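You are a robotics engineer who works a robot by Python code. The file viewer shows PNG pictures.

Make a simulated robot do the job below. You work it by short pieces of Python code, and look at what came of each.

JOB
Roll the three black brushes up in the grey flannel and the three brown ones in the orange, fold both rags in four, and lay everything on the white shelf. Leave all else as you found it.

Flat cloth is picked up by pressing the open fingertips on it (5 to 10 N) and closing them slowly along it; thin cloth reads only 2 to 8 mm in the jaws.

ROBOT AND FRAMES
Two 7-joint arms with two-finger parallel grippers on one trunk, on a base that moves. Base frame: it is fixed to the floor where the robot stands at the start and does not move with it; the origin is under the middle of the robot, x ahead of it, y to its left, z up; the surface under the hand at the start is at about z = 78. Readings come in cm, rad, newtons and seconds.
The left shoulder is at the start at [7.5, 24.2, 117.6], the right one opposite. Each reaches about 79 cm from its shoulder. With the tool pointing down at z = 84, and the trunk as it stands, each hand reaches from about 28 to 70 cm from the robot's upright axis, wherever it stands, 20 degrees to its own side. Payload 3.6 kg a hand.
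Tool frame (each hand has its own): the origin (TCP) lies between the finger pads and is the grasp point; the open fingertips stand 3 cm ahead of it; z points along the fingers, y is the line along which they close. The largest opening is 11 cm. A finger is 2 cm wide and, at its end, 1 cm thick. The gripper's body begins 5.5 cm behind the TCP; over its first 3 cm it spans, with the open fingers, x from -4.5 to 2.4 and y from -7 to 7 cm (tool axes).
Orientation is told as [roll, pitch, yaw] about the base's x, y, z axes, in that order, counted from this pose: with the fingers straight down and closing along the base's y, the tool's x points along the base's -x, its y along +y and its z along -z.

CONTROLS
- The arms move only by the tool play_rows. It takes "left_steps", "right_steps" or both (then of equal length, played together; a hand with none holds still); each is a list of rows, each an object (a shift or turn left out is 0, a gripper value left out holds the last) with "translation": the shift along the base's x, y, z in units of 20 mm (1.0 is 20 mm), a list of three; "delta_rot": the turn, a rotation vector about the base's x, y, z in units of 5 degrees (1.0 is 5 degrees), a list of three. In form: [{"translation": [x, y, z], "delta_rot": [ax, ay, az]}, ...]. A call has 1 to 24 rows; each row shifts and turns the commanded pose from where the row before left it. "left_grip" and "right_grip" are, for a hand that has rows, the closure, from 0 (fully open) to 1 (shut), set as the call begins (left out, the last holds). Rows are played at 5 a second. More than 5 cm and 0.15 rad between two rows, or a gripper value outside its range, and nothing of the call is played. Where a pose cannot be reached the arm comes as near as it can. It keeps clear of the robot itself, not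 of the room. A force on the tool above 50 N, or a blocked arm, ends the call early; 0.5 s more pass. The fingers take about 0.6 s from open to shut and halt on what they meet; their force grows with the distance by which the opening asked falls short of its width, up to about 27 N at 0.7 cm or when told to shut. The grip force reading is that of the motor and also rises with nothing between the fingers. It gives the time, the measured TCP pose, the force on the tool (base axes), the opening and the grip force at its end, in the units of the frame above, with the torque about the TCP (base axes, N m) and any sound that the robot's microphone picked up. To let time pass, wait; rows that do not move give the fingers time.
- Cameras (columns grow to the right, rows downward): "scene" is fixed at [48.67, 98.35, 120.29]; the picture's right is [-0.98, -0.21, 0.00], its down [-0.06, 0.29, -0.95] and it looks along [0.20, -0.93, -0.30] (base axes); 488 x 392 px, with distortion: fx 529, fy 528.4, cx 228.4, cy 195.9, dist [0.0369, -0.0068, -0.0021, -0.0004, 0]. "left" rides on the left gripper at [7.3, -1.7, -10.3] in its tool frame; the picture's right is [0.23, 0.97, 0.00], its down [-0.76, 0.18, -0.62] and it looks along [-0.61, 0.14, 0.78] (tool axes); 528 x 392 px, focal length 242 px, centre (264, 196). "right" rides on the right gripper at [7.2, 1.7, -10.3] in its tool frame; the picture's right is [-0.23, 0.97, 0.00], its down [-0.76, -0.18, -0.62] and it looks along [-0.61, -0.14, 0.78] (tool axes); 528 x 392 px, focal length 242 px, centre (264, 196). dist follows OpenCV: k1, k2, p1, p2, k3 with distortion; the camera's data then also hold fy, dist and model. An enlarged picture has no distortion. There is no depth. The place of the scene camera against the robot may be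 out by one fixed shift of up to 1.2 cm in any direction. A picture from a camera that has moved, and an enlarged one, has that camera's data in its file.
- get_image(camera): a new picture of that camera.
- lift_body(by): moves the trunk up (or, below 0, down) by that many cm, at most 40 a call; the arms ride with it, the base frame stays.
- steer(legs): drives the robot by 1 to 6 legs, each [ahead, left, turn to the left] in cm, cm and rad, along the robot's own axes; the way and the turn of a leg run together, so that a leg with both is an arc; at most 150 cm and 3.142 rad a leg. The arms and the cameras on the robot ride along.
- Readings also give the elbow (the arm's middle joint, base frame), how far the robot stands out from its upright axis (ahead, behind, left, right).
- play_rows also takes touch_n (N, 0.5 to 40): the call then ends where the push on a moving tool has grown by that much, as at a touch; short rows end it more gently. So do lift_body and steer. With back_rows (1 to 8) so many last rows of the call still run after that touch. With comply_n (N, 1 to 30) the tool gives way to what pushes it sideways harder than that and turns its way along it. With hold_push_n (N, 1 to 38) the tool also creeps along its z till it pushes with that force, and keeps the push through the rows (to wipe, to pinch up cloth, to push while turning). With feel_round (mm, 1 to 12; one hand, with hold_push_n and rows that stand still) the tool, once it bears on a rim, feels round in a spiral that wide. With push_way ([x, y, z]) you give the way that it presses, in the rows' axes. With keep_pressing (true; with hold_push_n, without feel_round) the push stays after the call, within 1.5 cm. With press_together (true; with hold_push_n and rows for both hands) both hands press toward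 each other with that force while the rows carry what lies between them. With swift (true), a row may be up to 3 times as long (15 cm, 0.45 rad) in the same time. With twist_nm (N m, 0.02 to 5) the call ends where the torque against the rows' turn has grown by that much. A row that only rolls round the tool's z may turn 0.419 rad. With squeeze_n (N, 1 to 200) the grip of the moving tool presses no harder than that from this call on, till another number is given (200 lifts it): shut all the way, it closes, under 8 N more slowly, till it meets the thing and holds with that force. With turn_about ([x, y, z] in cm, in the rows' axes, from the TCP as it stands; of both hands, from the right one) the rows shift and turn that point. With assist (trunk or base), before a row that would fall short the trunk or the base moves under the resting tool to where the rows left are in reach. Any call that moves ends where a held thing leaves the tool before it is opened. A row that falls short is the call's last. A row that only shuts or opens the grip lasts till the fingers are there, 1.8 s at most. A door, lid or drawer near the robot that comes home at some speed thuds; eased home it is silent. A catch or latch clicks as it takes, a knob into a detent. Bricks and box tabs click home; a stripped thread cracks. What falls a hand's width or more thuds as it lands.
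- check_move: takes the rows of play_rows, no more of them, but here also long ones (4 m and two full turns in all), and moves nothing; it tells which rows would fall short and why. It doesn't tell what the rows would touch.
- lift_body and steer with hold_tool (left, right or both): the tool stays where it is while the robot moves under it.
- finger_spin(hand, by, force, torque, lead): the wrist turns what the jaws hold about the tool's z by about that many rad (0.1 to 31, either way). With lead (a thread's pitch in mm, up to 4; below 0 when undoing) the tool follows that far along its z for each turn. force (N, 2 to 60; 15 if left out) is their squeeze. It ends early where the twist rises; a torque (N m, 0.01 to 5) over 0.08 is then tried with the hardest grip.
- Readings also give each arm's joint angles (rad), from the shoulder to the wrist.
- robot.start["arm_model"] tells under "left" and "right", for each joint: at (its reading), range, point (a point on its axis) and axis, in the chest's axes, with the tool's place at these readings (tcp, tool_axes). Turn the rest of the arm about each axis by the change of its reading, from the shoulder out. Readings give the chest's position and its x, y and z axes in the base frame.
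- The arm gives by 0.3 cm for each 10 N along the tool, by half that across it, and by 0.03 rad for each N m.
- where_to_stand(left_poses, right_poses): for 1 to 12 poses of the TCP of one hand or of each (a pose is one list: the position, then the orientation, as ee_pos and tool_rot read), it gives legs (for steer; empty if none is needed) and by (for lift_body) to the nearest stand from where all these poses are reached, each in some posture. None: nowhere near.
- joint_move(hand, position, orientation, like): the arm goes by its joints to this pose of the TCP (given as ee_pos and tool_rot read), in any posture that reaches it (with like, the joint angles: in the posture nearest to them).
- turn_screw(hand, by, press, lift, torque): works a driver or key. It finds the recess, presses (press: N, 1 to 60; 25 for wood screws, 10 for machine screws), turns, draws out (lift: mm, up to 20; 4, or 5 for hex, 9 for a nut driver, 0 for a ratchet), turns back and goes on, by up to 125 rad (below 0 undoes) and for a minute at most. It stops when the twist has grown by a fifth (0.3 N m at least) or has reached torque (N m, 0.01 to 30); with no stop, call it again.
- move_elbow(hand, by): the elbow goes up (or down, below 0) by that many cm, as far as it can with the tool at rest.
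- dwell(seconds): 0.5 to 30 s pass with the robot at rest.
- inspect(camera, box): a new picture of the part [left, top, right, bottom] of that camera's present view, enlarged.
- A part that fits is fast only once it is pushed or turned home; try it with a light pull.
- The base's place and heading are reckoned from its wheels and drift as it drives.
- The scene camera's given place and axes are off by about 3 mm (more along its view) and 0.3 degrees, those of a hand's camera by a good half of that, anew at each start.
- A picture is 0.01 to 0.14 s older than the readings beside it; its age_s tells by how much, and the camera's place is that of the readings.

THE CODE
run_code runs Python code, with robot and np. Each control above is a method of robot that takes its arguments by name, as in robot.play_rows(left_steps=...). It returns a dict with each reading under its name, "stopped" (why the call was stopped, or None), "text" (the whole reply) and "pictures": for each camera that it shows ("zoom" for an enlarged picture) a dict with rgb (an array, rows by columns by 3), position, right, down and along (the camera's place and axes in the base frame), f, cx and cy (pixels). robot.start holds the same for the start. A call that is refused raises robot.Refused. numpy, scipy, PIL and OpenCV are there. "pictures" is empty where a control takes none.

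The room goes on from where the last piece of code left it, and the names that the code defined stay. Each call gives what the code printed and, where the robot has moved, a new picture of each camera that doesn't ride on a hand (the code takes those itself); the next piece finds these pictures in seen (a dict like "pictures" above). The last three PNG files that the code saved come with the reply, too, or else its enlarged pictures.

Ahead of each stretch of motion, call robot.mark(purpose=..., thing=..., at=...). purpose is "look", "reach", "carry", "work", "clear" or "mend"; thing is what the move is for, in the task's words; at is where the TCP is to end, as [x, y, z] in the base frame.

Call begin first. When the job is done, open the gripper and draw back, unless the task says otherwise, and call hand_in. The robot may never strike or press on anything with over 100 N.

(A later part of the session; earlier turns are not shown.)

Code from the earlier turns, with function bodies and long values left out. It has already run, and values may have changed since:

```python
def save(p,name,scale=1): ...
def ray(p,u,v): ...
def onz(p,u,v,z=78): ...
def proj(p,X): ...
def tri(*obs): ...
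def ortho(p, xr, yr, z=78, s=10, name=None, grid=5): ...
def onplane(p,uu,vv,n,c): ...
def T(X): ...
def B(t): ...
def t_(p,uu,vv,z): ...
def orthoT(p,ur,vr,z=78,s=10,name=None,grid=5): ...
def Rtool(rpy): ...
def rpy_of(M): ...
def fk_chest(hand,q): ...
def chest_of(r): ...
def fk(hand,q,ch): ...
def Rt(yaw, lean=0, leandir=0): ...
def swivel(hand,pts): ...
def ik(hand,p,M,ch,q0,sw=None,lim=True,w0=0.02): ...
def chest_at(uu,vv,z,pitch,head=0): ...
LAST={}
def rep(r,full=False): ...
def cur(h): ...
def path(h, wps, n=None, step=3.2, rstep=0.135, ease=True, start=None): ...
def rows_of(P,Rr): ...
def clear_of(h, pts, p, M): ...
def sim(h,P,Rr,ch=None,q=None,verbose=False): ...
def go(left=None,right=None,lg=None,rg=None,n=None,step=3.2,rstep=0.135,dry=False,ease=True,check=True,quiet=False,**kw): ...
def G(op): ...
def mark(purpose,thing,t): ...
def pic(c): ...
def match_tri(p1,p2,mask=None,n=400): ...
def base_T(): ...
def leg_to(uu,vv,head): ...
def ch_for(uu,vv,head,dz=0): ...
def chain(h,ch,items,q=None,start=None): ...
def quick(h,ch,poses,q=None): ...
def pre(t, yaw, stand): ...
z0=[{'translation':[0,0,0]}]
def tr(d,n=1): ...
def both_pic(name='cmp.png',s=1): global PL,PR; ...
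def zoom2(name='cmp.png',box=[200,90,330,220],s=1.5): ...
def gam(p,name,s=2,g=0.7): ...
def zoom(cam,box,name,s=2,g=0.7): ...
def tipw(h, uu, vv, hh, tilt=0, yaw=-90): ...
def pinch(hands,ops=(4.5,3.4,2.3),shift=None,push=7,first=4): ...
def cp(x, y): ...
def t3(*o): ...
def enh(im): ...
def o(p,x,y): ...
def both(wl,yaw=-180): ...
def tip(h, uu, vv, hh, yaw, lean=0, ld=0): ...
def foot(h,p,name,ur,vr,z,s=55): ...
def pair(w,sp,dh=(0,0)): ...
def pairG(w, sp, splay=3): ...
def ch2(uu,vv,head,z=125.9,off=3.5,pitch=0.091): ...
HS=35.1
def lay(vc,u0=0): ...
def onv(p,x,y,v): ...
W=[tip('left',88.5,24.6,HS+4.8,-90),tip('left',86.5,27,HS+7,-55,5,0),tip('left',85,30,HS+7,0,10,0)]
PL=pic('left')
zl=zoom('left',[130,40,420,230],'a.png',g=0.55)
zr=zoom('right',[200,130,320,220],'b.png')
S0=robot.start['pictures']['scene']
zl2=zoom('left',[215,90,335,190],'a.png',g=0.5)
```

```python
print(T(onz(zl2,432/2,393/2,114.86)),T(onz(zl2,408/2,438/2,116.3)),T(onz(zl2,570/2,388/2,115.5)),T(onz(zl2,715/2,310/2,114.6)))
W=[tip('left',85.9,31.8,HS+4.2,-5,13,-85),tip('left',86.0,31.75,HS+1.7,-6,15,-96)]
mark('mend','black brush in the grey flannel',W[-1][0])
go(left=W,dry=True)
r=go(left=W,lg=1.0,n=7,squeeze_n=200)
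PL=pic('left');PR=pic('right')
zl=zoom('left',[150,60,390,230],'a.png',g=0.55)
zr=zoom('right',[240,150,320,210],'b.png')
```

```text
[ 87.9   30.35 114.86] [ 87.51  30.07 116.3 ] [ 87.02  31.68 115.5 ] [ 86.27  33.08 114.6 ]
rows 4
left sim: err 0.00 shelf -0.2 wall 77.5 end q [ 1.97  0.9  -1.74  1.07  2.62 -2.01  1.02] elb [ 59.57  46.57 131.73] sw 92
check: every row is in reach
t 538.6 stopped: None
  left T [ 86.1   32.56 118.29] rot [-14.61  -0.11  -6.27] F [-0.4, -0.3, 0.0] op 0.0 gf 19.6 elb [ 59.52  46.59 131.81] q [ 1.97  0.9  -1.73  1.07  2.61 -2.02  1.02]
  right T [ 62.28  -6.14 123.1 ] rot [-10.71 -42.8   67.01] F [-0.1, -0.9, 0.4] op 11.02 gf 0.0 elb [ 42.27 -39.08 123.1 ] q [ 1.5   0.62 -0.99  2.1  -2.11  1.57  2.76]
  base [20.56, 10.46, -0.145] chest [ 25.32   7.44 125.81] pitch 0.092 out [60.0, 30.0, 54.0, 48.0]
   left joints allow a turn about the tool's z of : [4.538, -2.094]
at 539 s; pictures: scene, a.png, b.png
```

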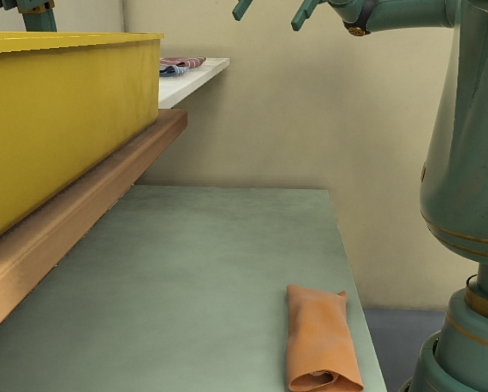

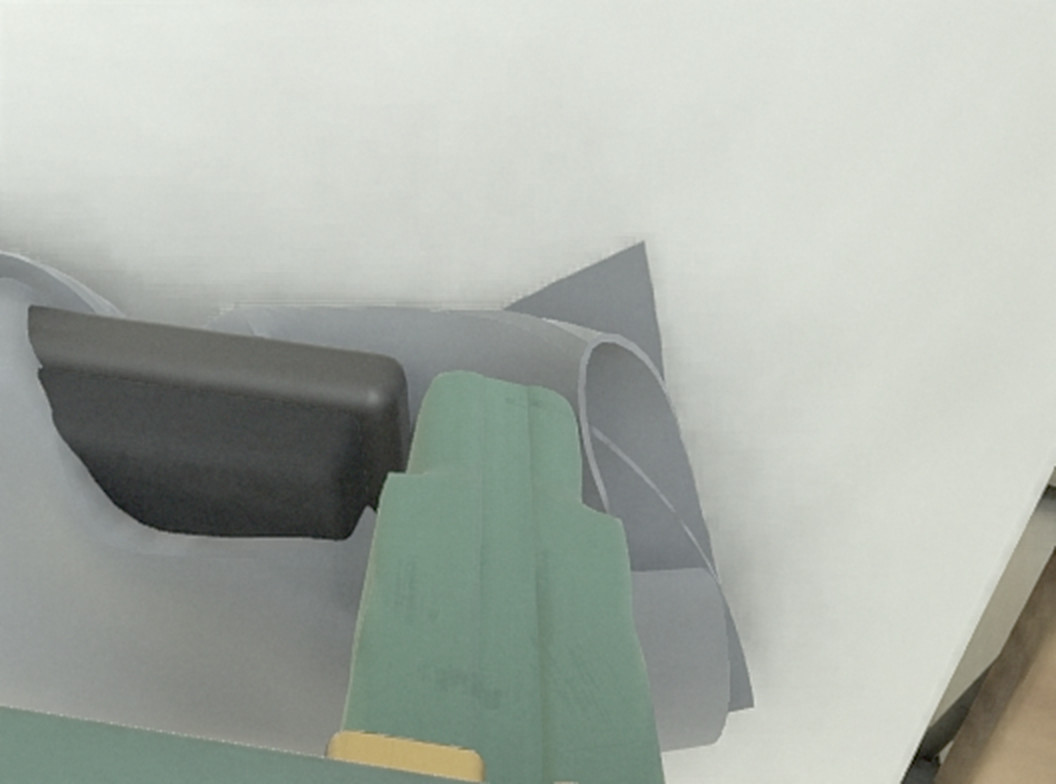

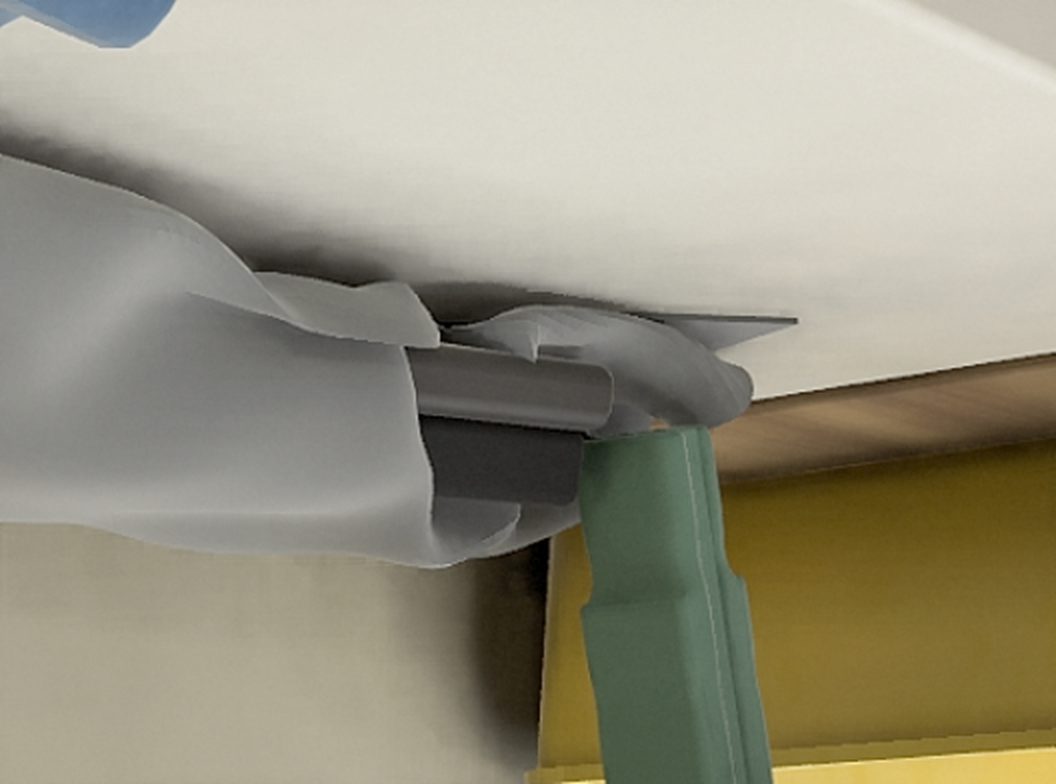

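```python
r=robot.play_rows(left_steps=tr([0,0,-0.6],1)+z0*5,hold_push_n=5,push_way=[0,0,-1]);LAST['r']=r;rep(r)
def pinpt():
    P,M=cur('left');op=LAST['r']['left_opening']
    return T(P+M@np.array([0,op/2+0.65,3])),T(P+M@np.array([0,-op/2-0.9,2.9]))
print('pin,push',pinpt())
def spread(op,lean,yaw,pin,n=2):
    M=Rt(yaw,lean,yaw-90);P0,M0=cur('left')
    zpin=pinpt()[0][2]
    tgt=np.array([pin[0],pin[1],zpin])-T(M@np.array([0,op/2+0.65,3]))
    sm,k=path('left',[(tgt,M)],ease=False);rows=rows_of(*sm(n))
    r=robot.play_rows(left_steps=rows,left_grip=G(op),hold_push_n=5,push_way=[0,0,-1]);LAST['r']=r
    print('op',r['left_opening'],'gf',r['left_grip_force'] if 'left_grip_force' in r else '', 'F',r['left_force'],'pin,push',pinpt(),r['stopped'])
    return r
PIN=pinpt()[0]
zl=zoom('left',[150,60,390,230],'c.png',g=0.55)
for op,ln in ((1.3,15),(2.5,14)):
    r=spread(op,ln,-6,PIN)
zl=zoom('left',[120,60,390,230],'a.png',g=0.55)
zr=zoom('right',[230,145,320,212],'b.png')
```

```text
t 540.4 stopped: None
  left T [ 86.02  32.54 116.94] rot [-14.61  -0.17  -6.16] F [0.8, 1.0, 5.8] op 0.0 gf 20.0 elb [ 59.47  46.92 131.09] q [ 1.94  0.91 -1.73  1.09  2.58 -1.98  1.  ]
  right T [ 62.2   -6.13 123.13] rot [-10.71 -42.8   67.01] F [-0.1, -0.7, 0.4] op 11.02 gf 0.1 elb [ 42.25 -38.98 123.11] q [ 1.5   0.62 -0.99  2.1  -2.11  1.57  2.76]
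  base [20.56, 10.46, -0.145] chest [ 25.24   7.45 125.82] pitch 0.091 out [60.0, 30.0, 54.0, 48.0]
   left_mean force : [-0.37, -0.09, 1.36]
   right_mean force : [-0.29, -0.74, 0.3]
   left joints allow a turn about the tool's z of : [4.538, -2.269]
pin,push (array([ 86.02,  32.42, 113.87]), array([ 85.86,  30.95, 114.36]))
op 1.19 gf  F [-0.9, 1.4, 5.3] pin,push (array([ 86.05,  32.44, 113.91]), array([ 85.76,  29.83, 114.71])) None
op 2.38 gf  F [-0.4, 1.3, 6.0] pin,push (array([ 86.08,  32.32, 113.9 ]), array([ 85.68,  28.56, 114.97])) None
at 543 s; pictures: scene, c.png, a.png, b.png
```

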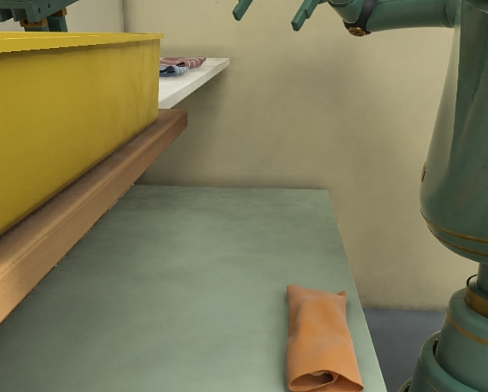

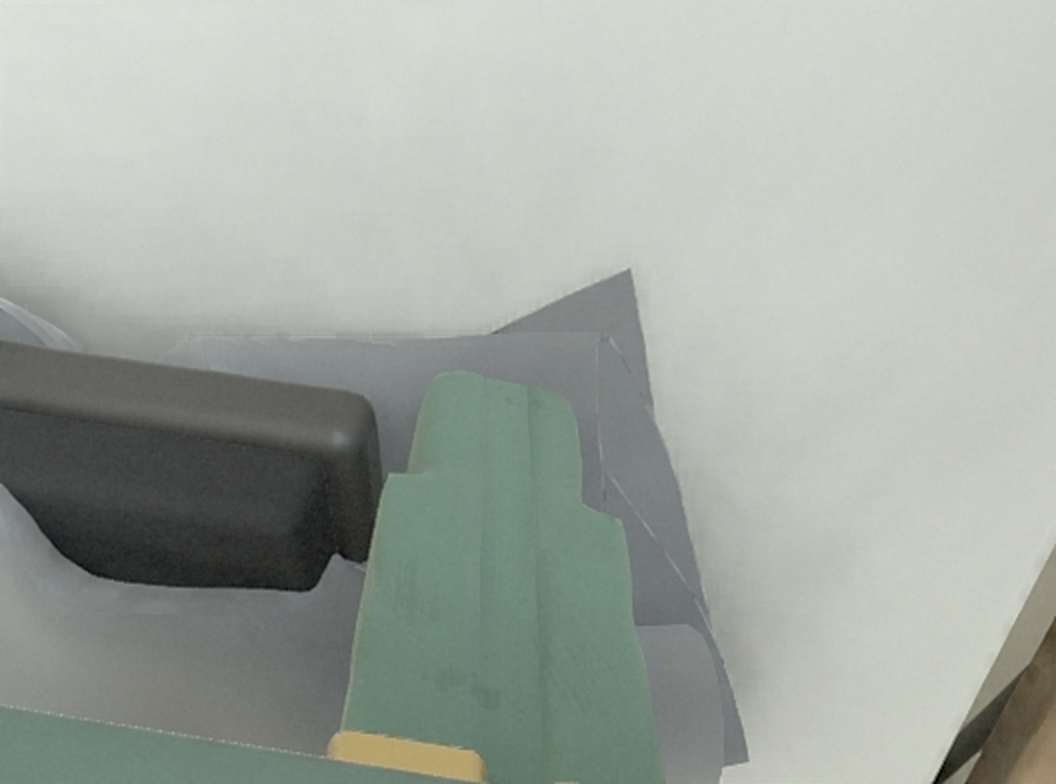

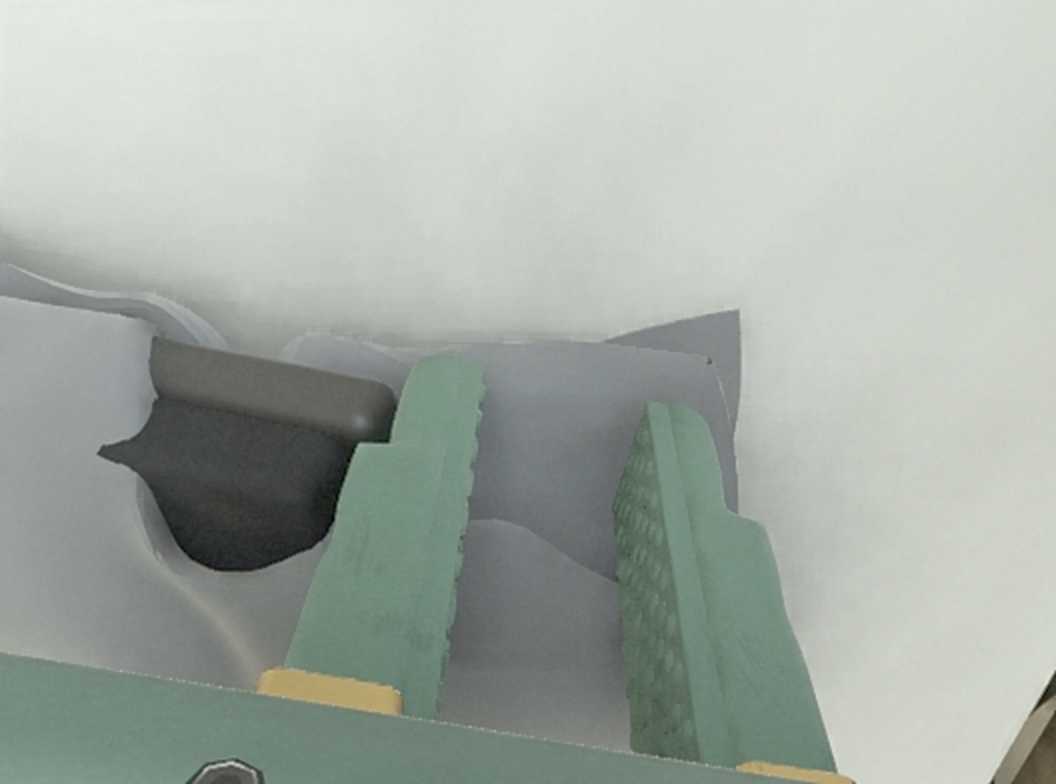

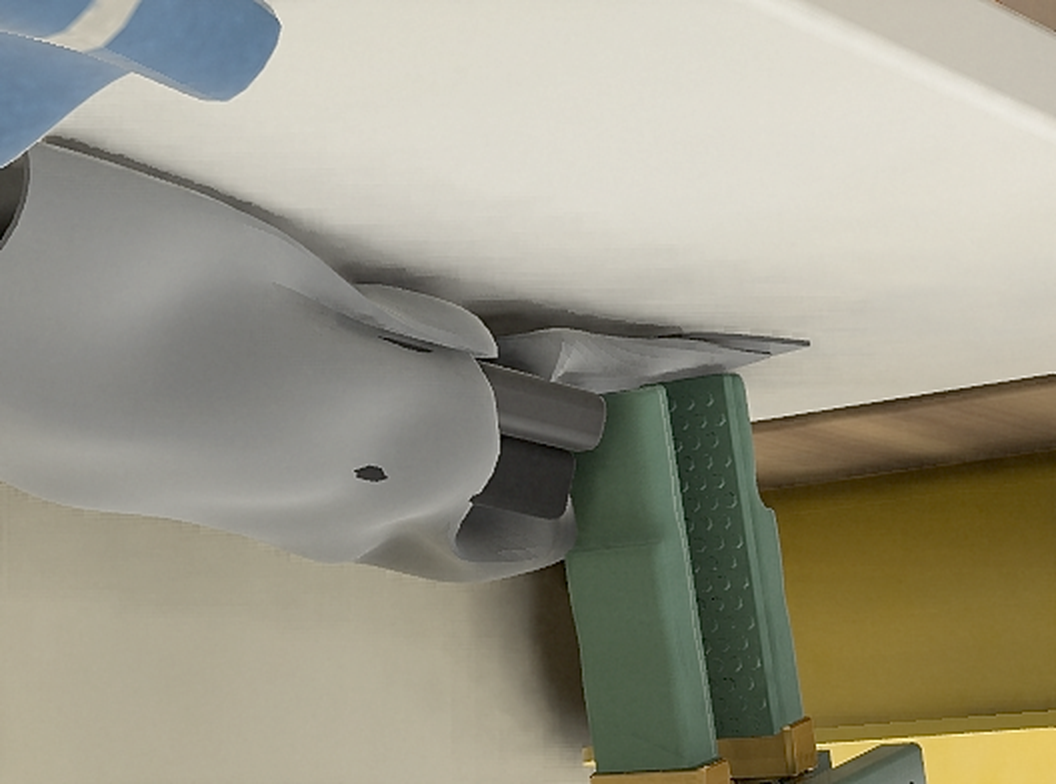

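```python
for op,ln in ((3.6,12),(4.7,10.5)):
    r=spread(op,ln,-5,PIN)
zl=zoom('left',[120,60,390,230],'a.png',g=0.55)
zr=zoom('right',[200,130,320,220],'b.png')
print([k for k in r if 'left' in k], r['left_grip force'] if 'left_grip force' in r else '')
```

```text
op 3.54 gf  F [-0.2, 0.9, 4.5] pin,push (array([ 86.  ,  32.39, 113.85]), array([ 85.59,  27.45, 115.02])) None
op 4.73 gf  F [0.7, 0.1, 2.4] pin,push (array([ 86.  ,  32.42, 113.83]), array([ 85.47,  26.29, 115.05])) None
['left_ee_pos', 'left_tool_rot', 'left_force', 'left_torque', 'left_opening', 'left_finger_force', 'left_joint angles', 'left_elbow', "left joints allow a turn about the tool's z of", 'trunk travel left (down, up)']
at 547 s; pictures: scene, a.png, b.png
```

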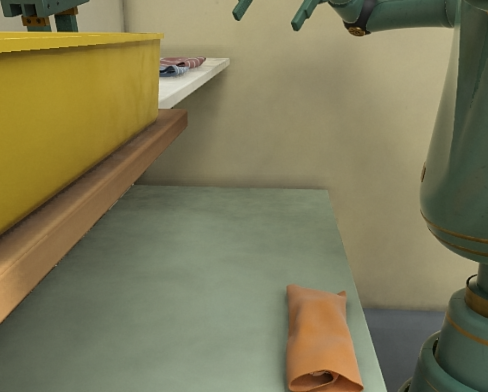

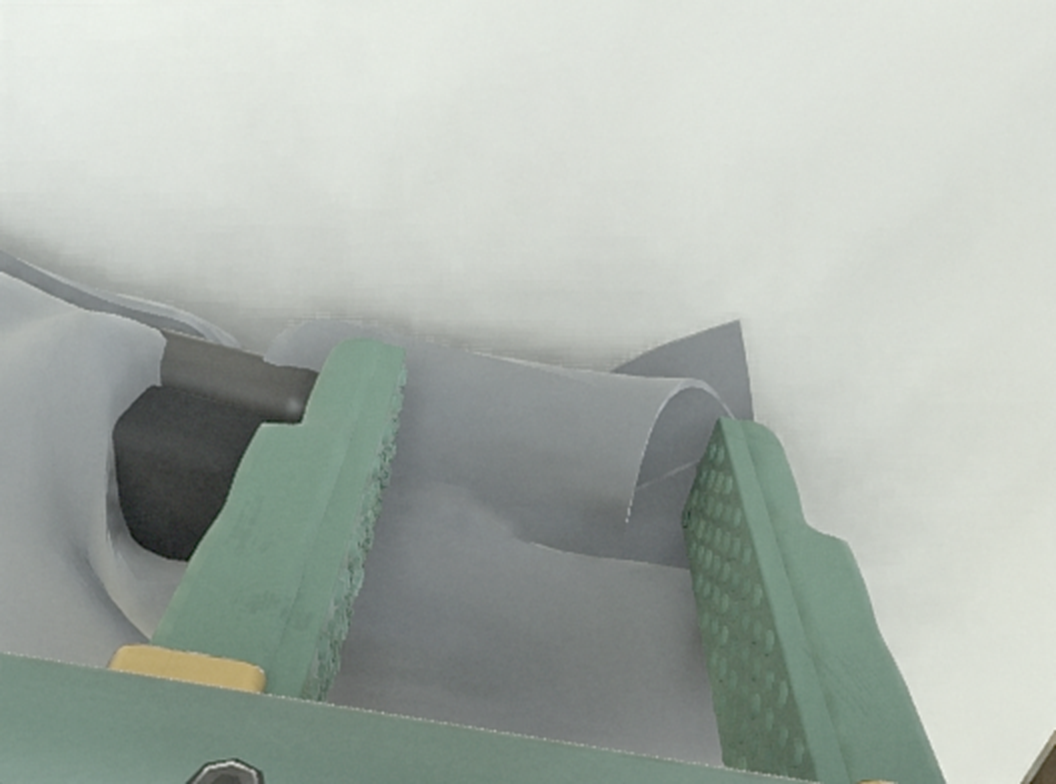

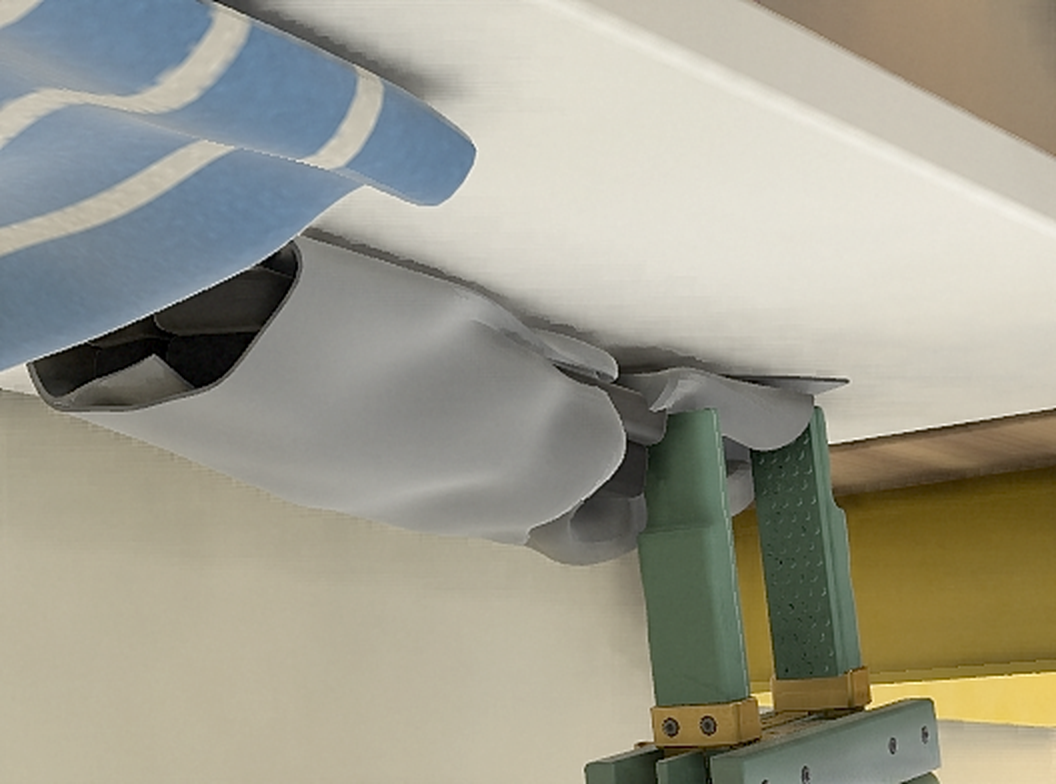

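```python
rep(r);print(r['left_finger_force'],r['left_torque'])
PL=pic('left');PR=pic('right')
orthoT(PL,(81,93),(16,38),114.6,48,'c.png',1)
zl=zoom('left',[100,70,330,240],'a.png',g=0.5)
zr=zoom('right',[245,160,305,205],'b.png',g=0.6)
```

```text
t 546.8 stopped: None
  left T [ 85.79  30.   117.32] rot [-10.31  -0.11  -4.95] F [0.7, 0.1, 2.4] op 4.73 gf 0.0 elb [ 60.1   45.63 131.91] q [ 1.97  0.86 -1.75  1.15  2.54 -1.98  1.12]
  right T [ 62.23  -6.13 123.12] rot [-10.71 -42.8   67.01] F [-0.1, -0.8, 0.7] op 11.02 gf 0.0 elb [ 42.25 -38.97 123.11] q [ 1.5   0.62 -0.99  2.1  -2.11  1.57  2.76]
  base [20.56, 10.46, -0.145] chest [ 25.27   7.44 125.81] pitch 0.091 out [61.0, 30.0, 53.0, 48.0]
   left joints allow a turn about the tool's z of : [4.712, -2.094]
0.0 [0.1, -0.02, -0.02]
at 547 s; pictures: c.png, a.png, b.png
```

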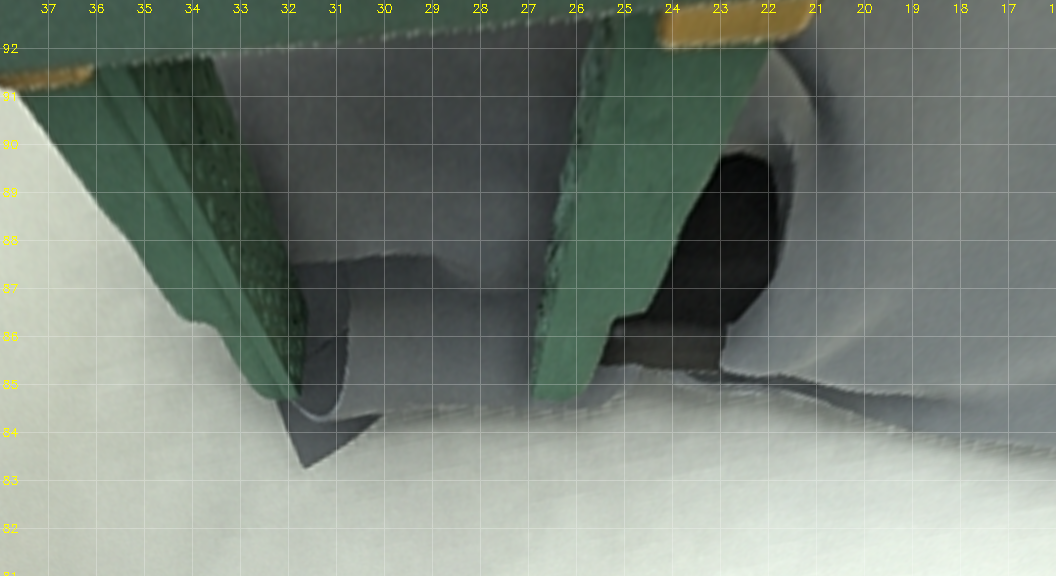

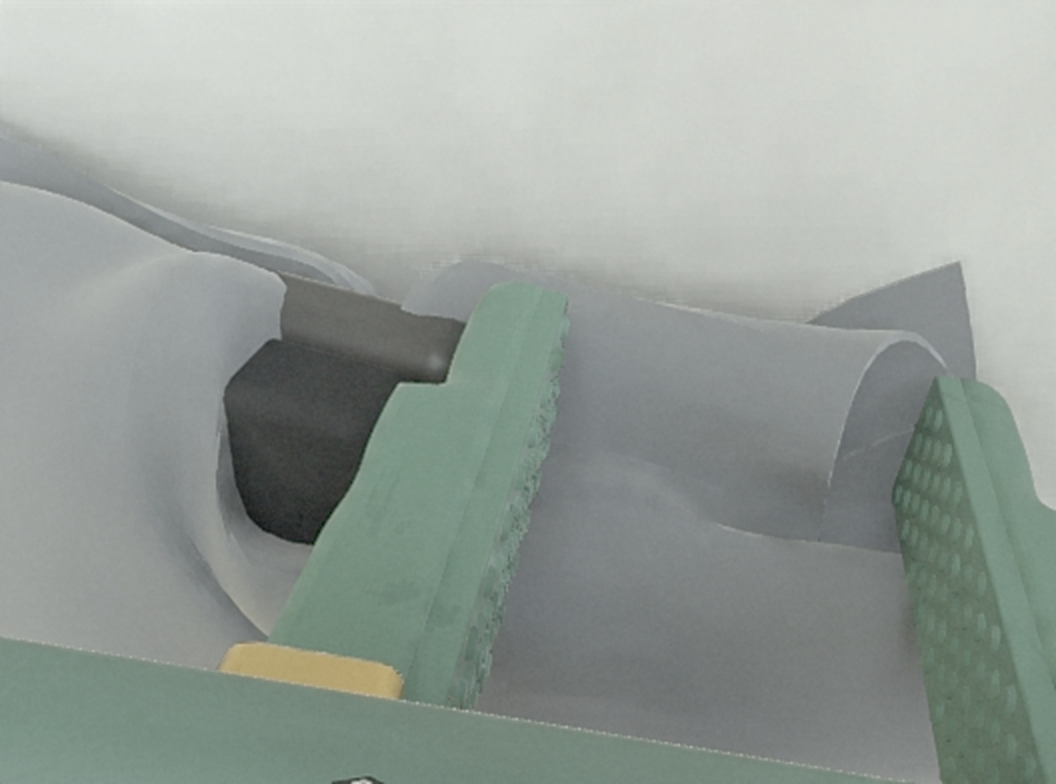

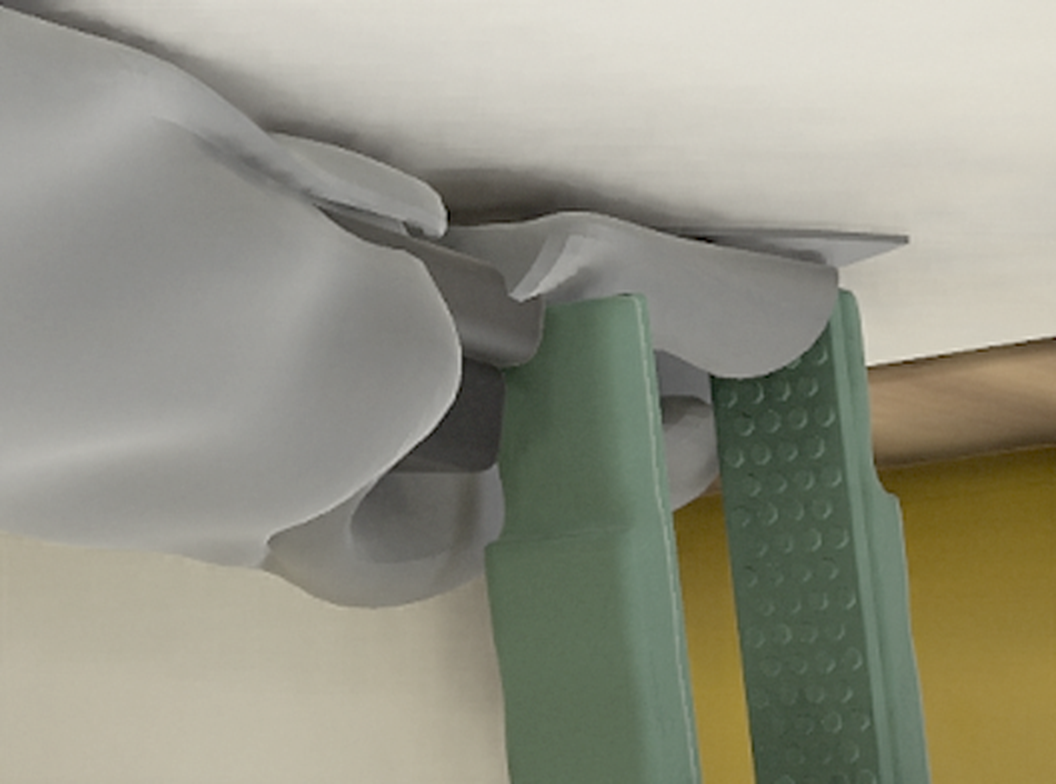

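```python
def pose_pin(op,lean,yaw,pin):
    M=Rt(yaw,lean,yaw-90);return (np.array(pin,float)-T(M@np.array([0,op/2+0.65,3])),M)
W=[pose_pin(4.73,11,-6,(86.0,32.6,115.7))]
r=go(left=W,n=2,quiet=True)
W=[pose_pin(1.4,15,-13,(86.55,29.35,115.8))]
r=go(left=W,n=3,lg=G(1.5),quiet=True)
print(pinpt())
r=robot.play_rows(left_steps=tr([0,0,-1.2],2)+z0*5,hold_push_n=9,push_way=[0,0,-1]);LAST['r']=r;rep(r);print(pinpt())
zl=zoom('left',[100,70,360,250],'a.png',g=0.5)
zr=zoom('right',[230,150,310,210],'b.png',g=0.6)
```

```text
(array([ 86.58,  29.3 , 115.71]), array([ 85.93,  26.49, 116.59]))
t 551.0 stopped: None
  left T [ 86.38  28.77 117.14] rot [-14.9   -0.29 -13.09] F [1.4, 0.6, 9.3] op 1.43 gf 0.0 elb [ 60.89  44.43 131.09] q [ 1.91  0.82 -1.69  1.05  2.6  -2.    0.95]
  right T [ 62.18  -6.14 123.12] rot [-10.71 -42.8   67.01] F [0.1, -0.8, 0.4] op 11.02 gf 0.1 elb [ 42.24 -39.07 123.  ] q [ 1.5   0.62 -0.99  2.1  -2.11  1.57  2.76]
  base [20.56, 10.46, -0.145] chest [ 25.21   7.43 125.83] pitch 0.091 out [62.0, 30.0, 52.0, 48.0]
   left_mean force : [0.75, 0.3, 8.37]
   right_mean force : [-0.07, -0.85, 0.49]
   left joints allow a turn about the tool's z of : [4.538, -2.269]
(array([ 86.52,  29.3 , 113.89]), array([ 85.87,  26.52, 114.75]))
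at 551 s; pictures: scene, a.png, b.png
```

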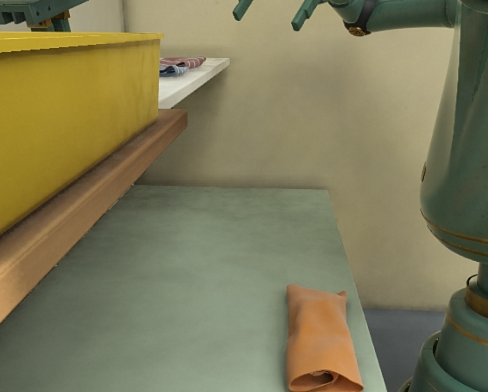

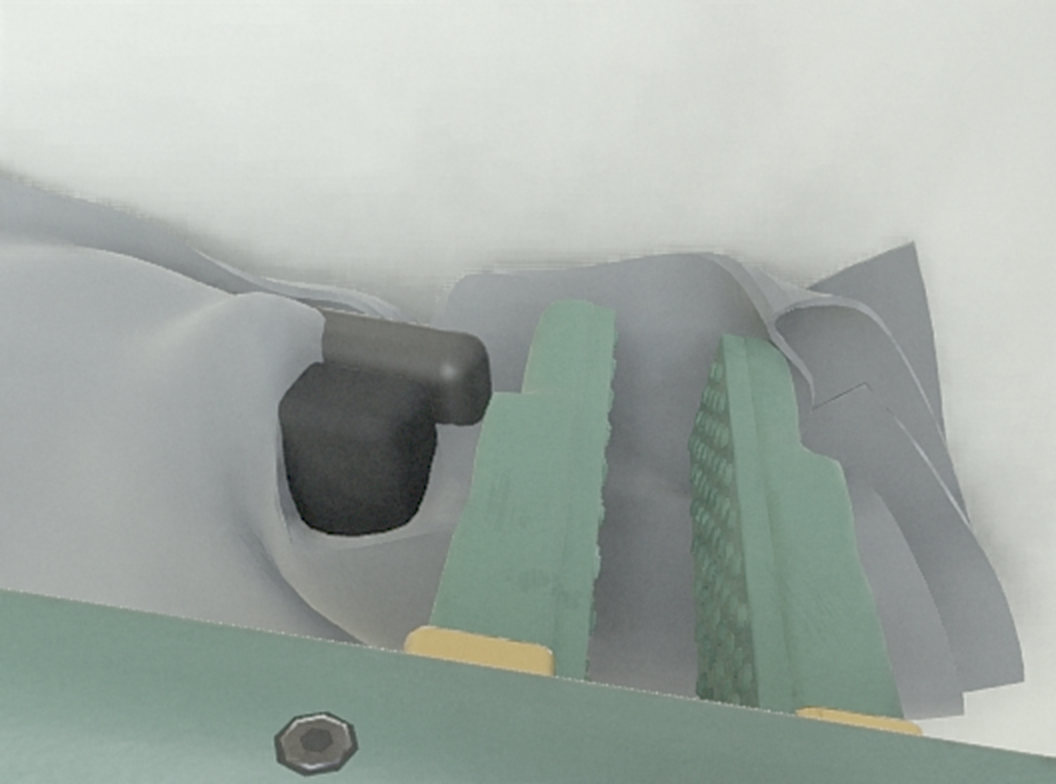

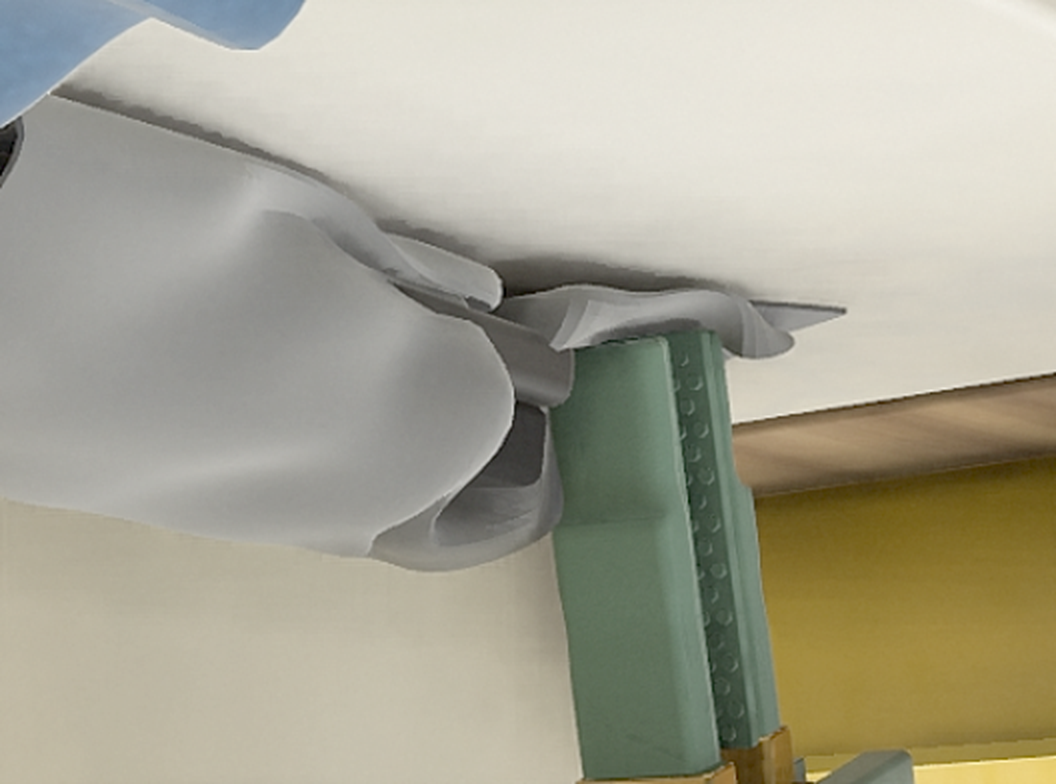

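```python
def spread(op,lean,yaw,pin,n=2,F=9):
    tgt,M=pose_pin(op,lean,yaw,(pin[0],pin[1],pinpt()[0][2]))
    sm,k=path('left',[(tgt,M)],ease=False);rows=rows_of(*sm(n))
    r=robot.play_rows(left_steps=rows,left_grip=G(op),hold_push_n=F,push_way=[0,0,-1]);LAST['r']=r
    print('op',r['left_opening'],'gf',r['left_finger_force'], 'F',r['left_force'],'pin,push',pinpt(),r['stopped'])
    return r
PIN=pinpt()[0]
for op,ln,yw in ((2.5,14,-18),(3.5,12.5,-15)):
    r=spread(op,ln,yw,PIN)
zl=zoom('left',[80,70,360,260],'a.png',g=0.5)
zr=zoom('right',[200,130,320,220],'b.png',g=0.6)
```

```text
op 2.45 gf 0.0 F [0.5, 2.4, 9.6] pin,push (array([ 86.5 ,  29.45, 113.84]), array([ 85.32,  25.77, 114.89])) None
op 3.4 gf 0.1 F [0.6, 1.4, 7.7] pin,push (array([ 86.52,  29.2 , 113.85]), array([ 85.25,  24.57, 115.03])) None
at 553 s; pictures: scene, a.png, b.png
```

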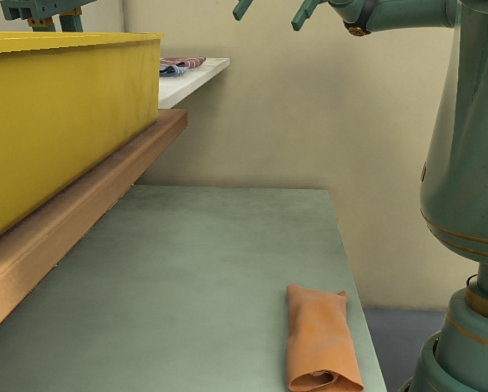

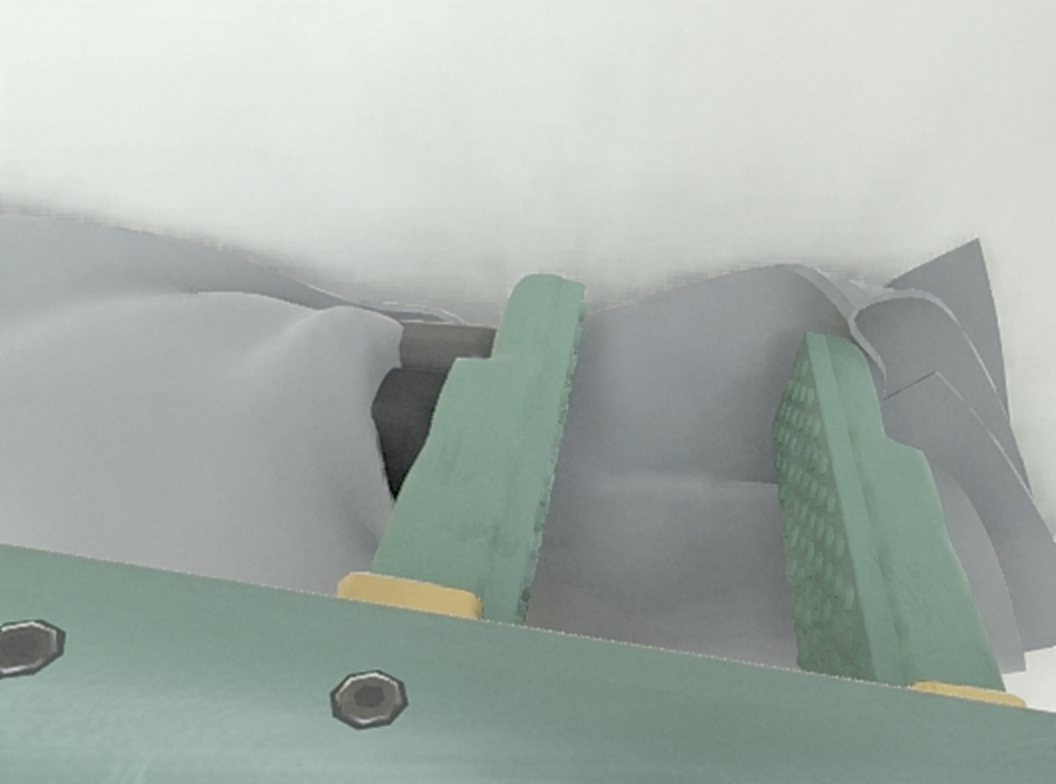

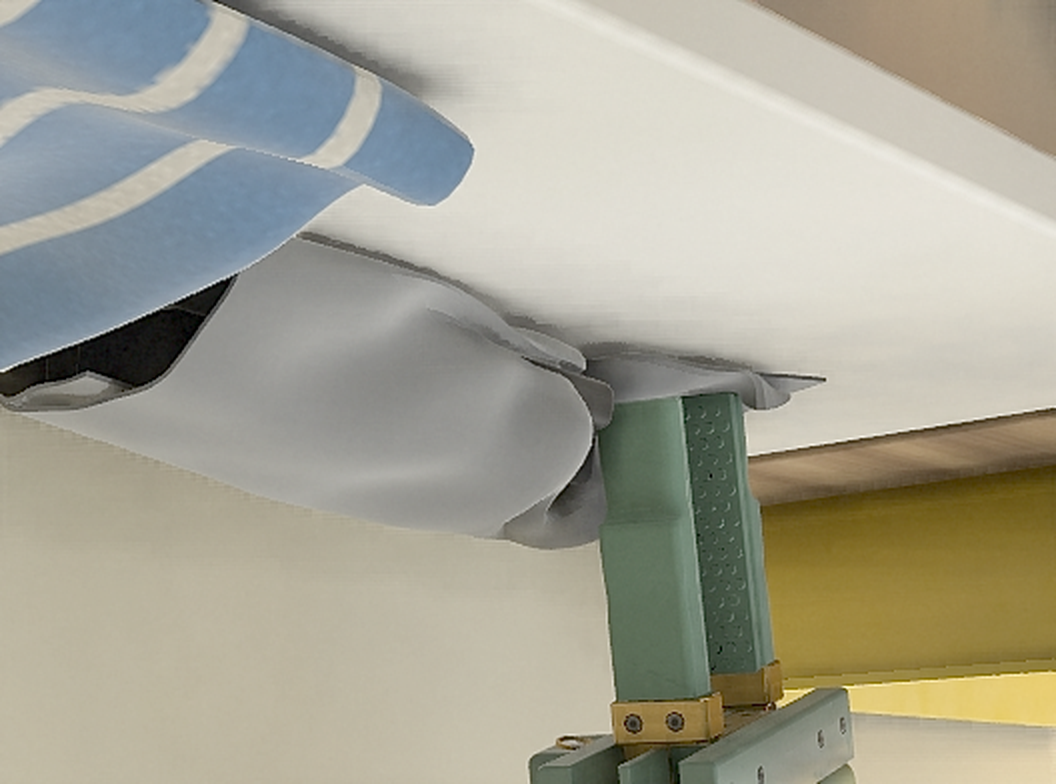

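```python
for op,ln,yw,pv in ((4.5,11,-12,30.6),(5.5,10,-10,31.9)):
    r=spread(op,ln,yw,(86.5,pv))
zl=zoom('left',[60,70,360,260],'a.png',g=0.5)
zr=zoom('right',[190,130,320,220],'b.png',g=0.6)
```

```text
op 4.45 gf 0.1 F [0.1, -2.9, 7.6] pin,push (array([ 86.48,  30.31, 113.86]), array([ 85.24,  24.58, 115.13])) None
op 5.41 gf 0.0 F [-0.1, -3.2, 8.8] pin,push (array([ 86.5 ,  31.82, 113.86]), array([ 85.33,  25.08, 115.15])) None
at 556 s; pictures: scene, a.png, b.png
```

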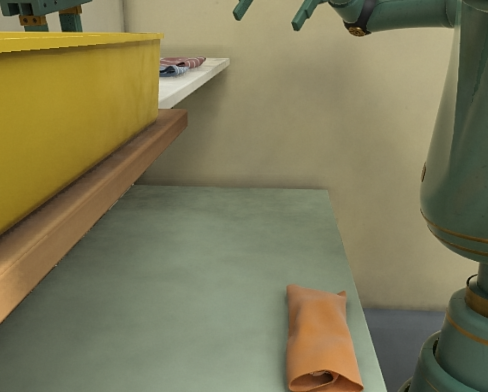

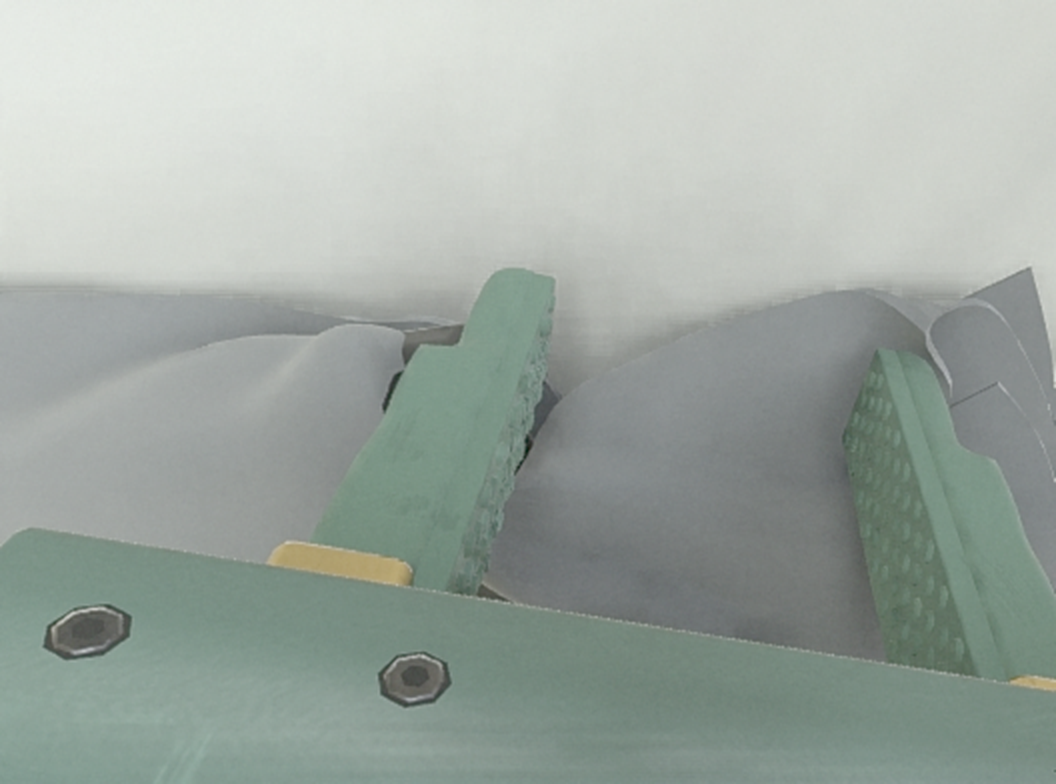

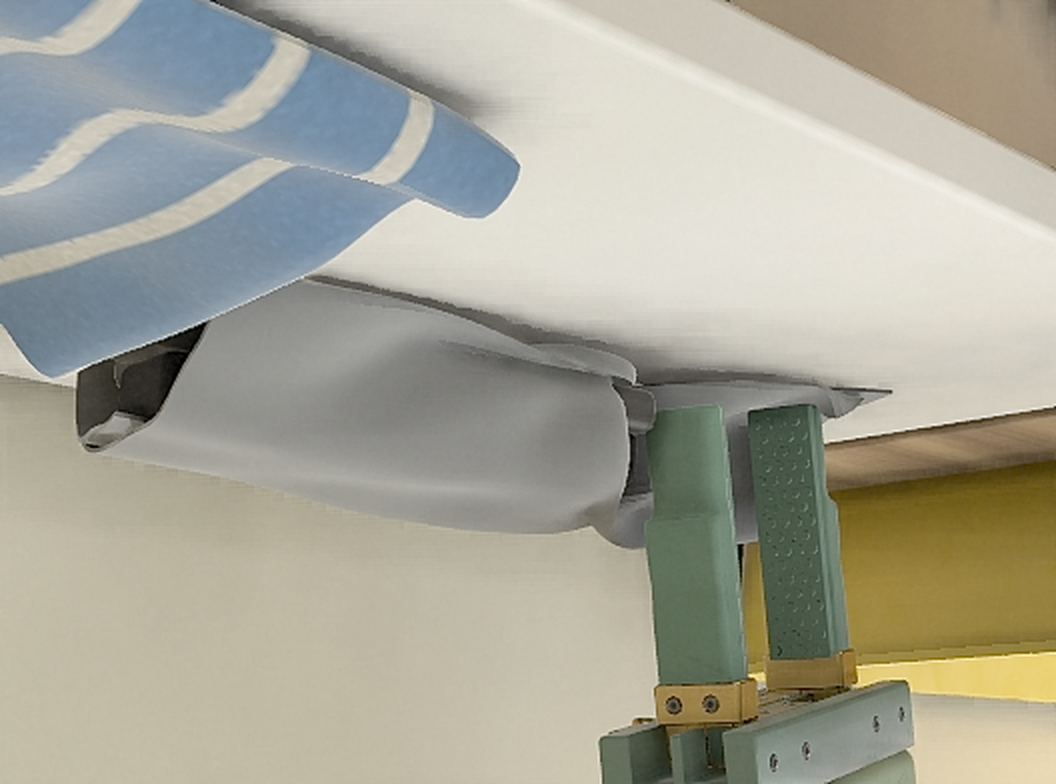

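```python
W=[pose_pin(5.41,10,-10,(86.3,31.9,116.0)),pose_pin(5.41,10,-5,(84.8,31.0,118.6))]
r=go(left=W,n=4,quiet=True)
PL=pic('left');PR=pic('right')
zl=zoom('left',[100,50,400,250],'a.png',g=0.5)
zr=zoom('right',[190,130,320,220],'b.png',g=0.6)
orthoT(PL,(80,98),(8,40),115.3,33,'c.png',2)
```

```text
at 560 s; pictures: scene, a.png, b.png, c.png
```

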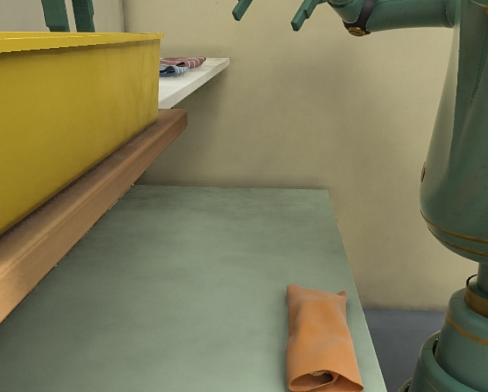

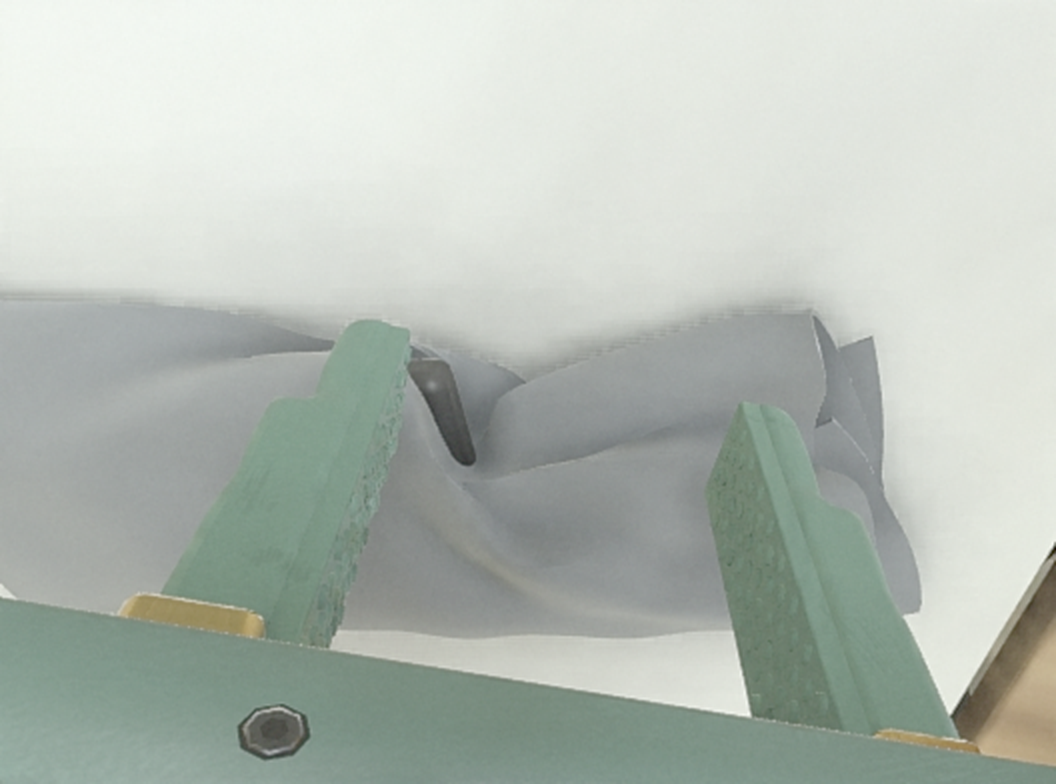

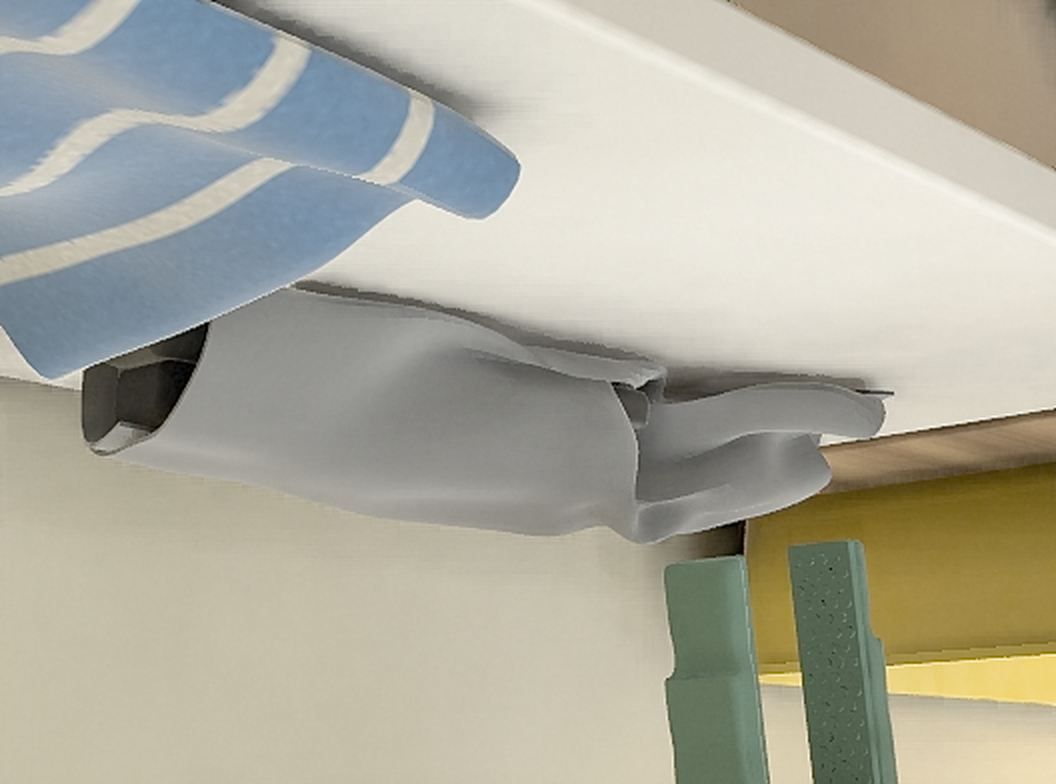

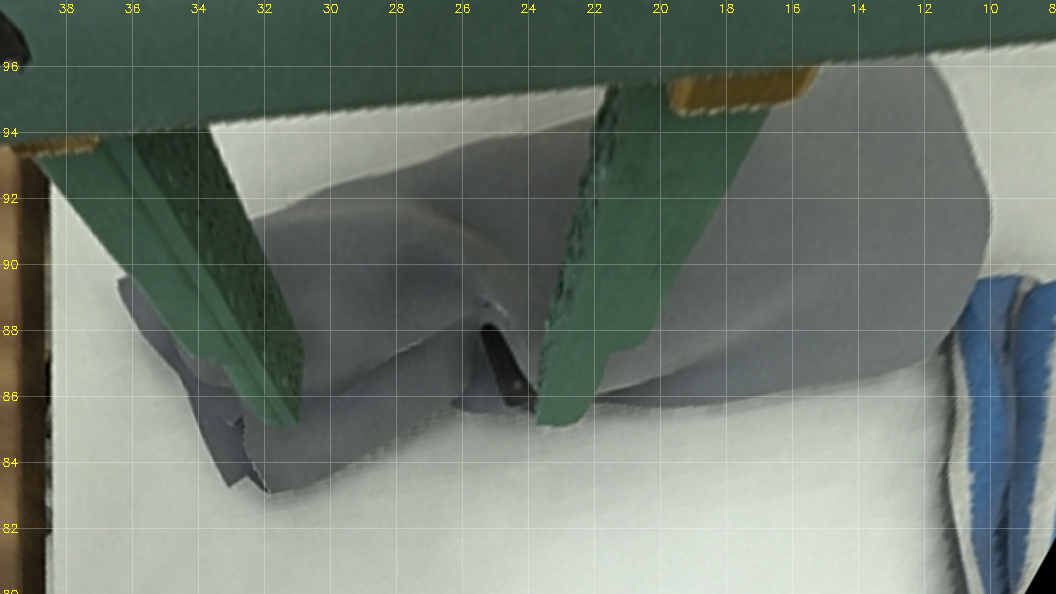

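```python
zl=zoom('left',[185,115,275,185],'a.png',g=0.5)
zr=zoom('right',[190,150,250,195],'b.png',g=0.45)
zr2=zoom('right',[245,160,305,205],'c.png',g=0.6)
```

```text
at 560 s; pictures: a.png, b.png, c.png
```

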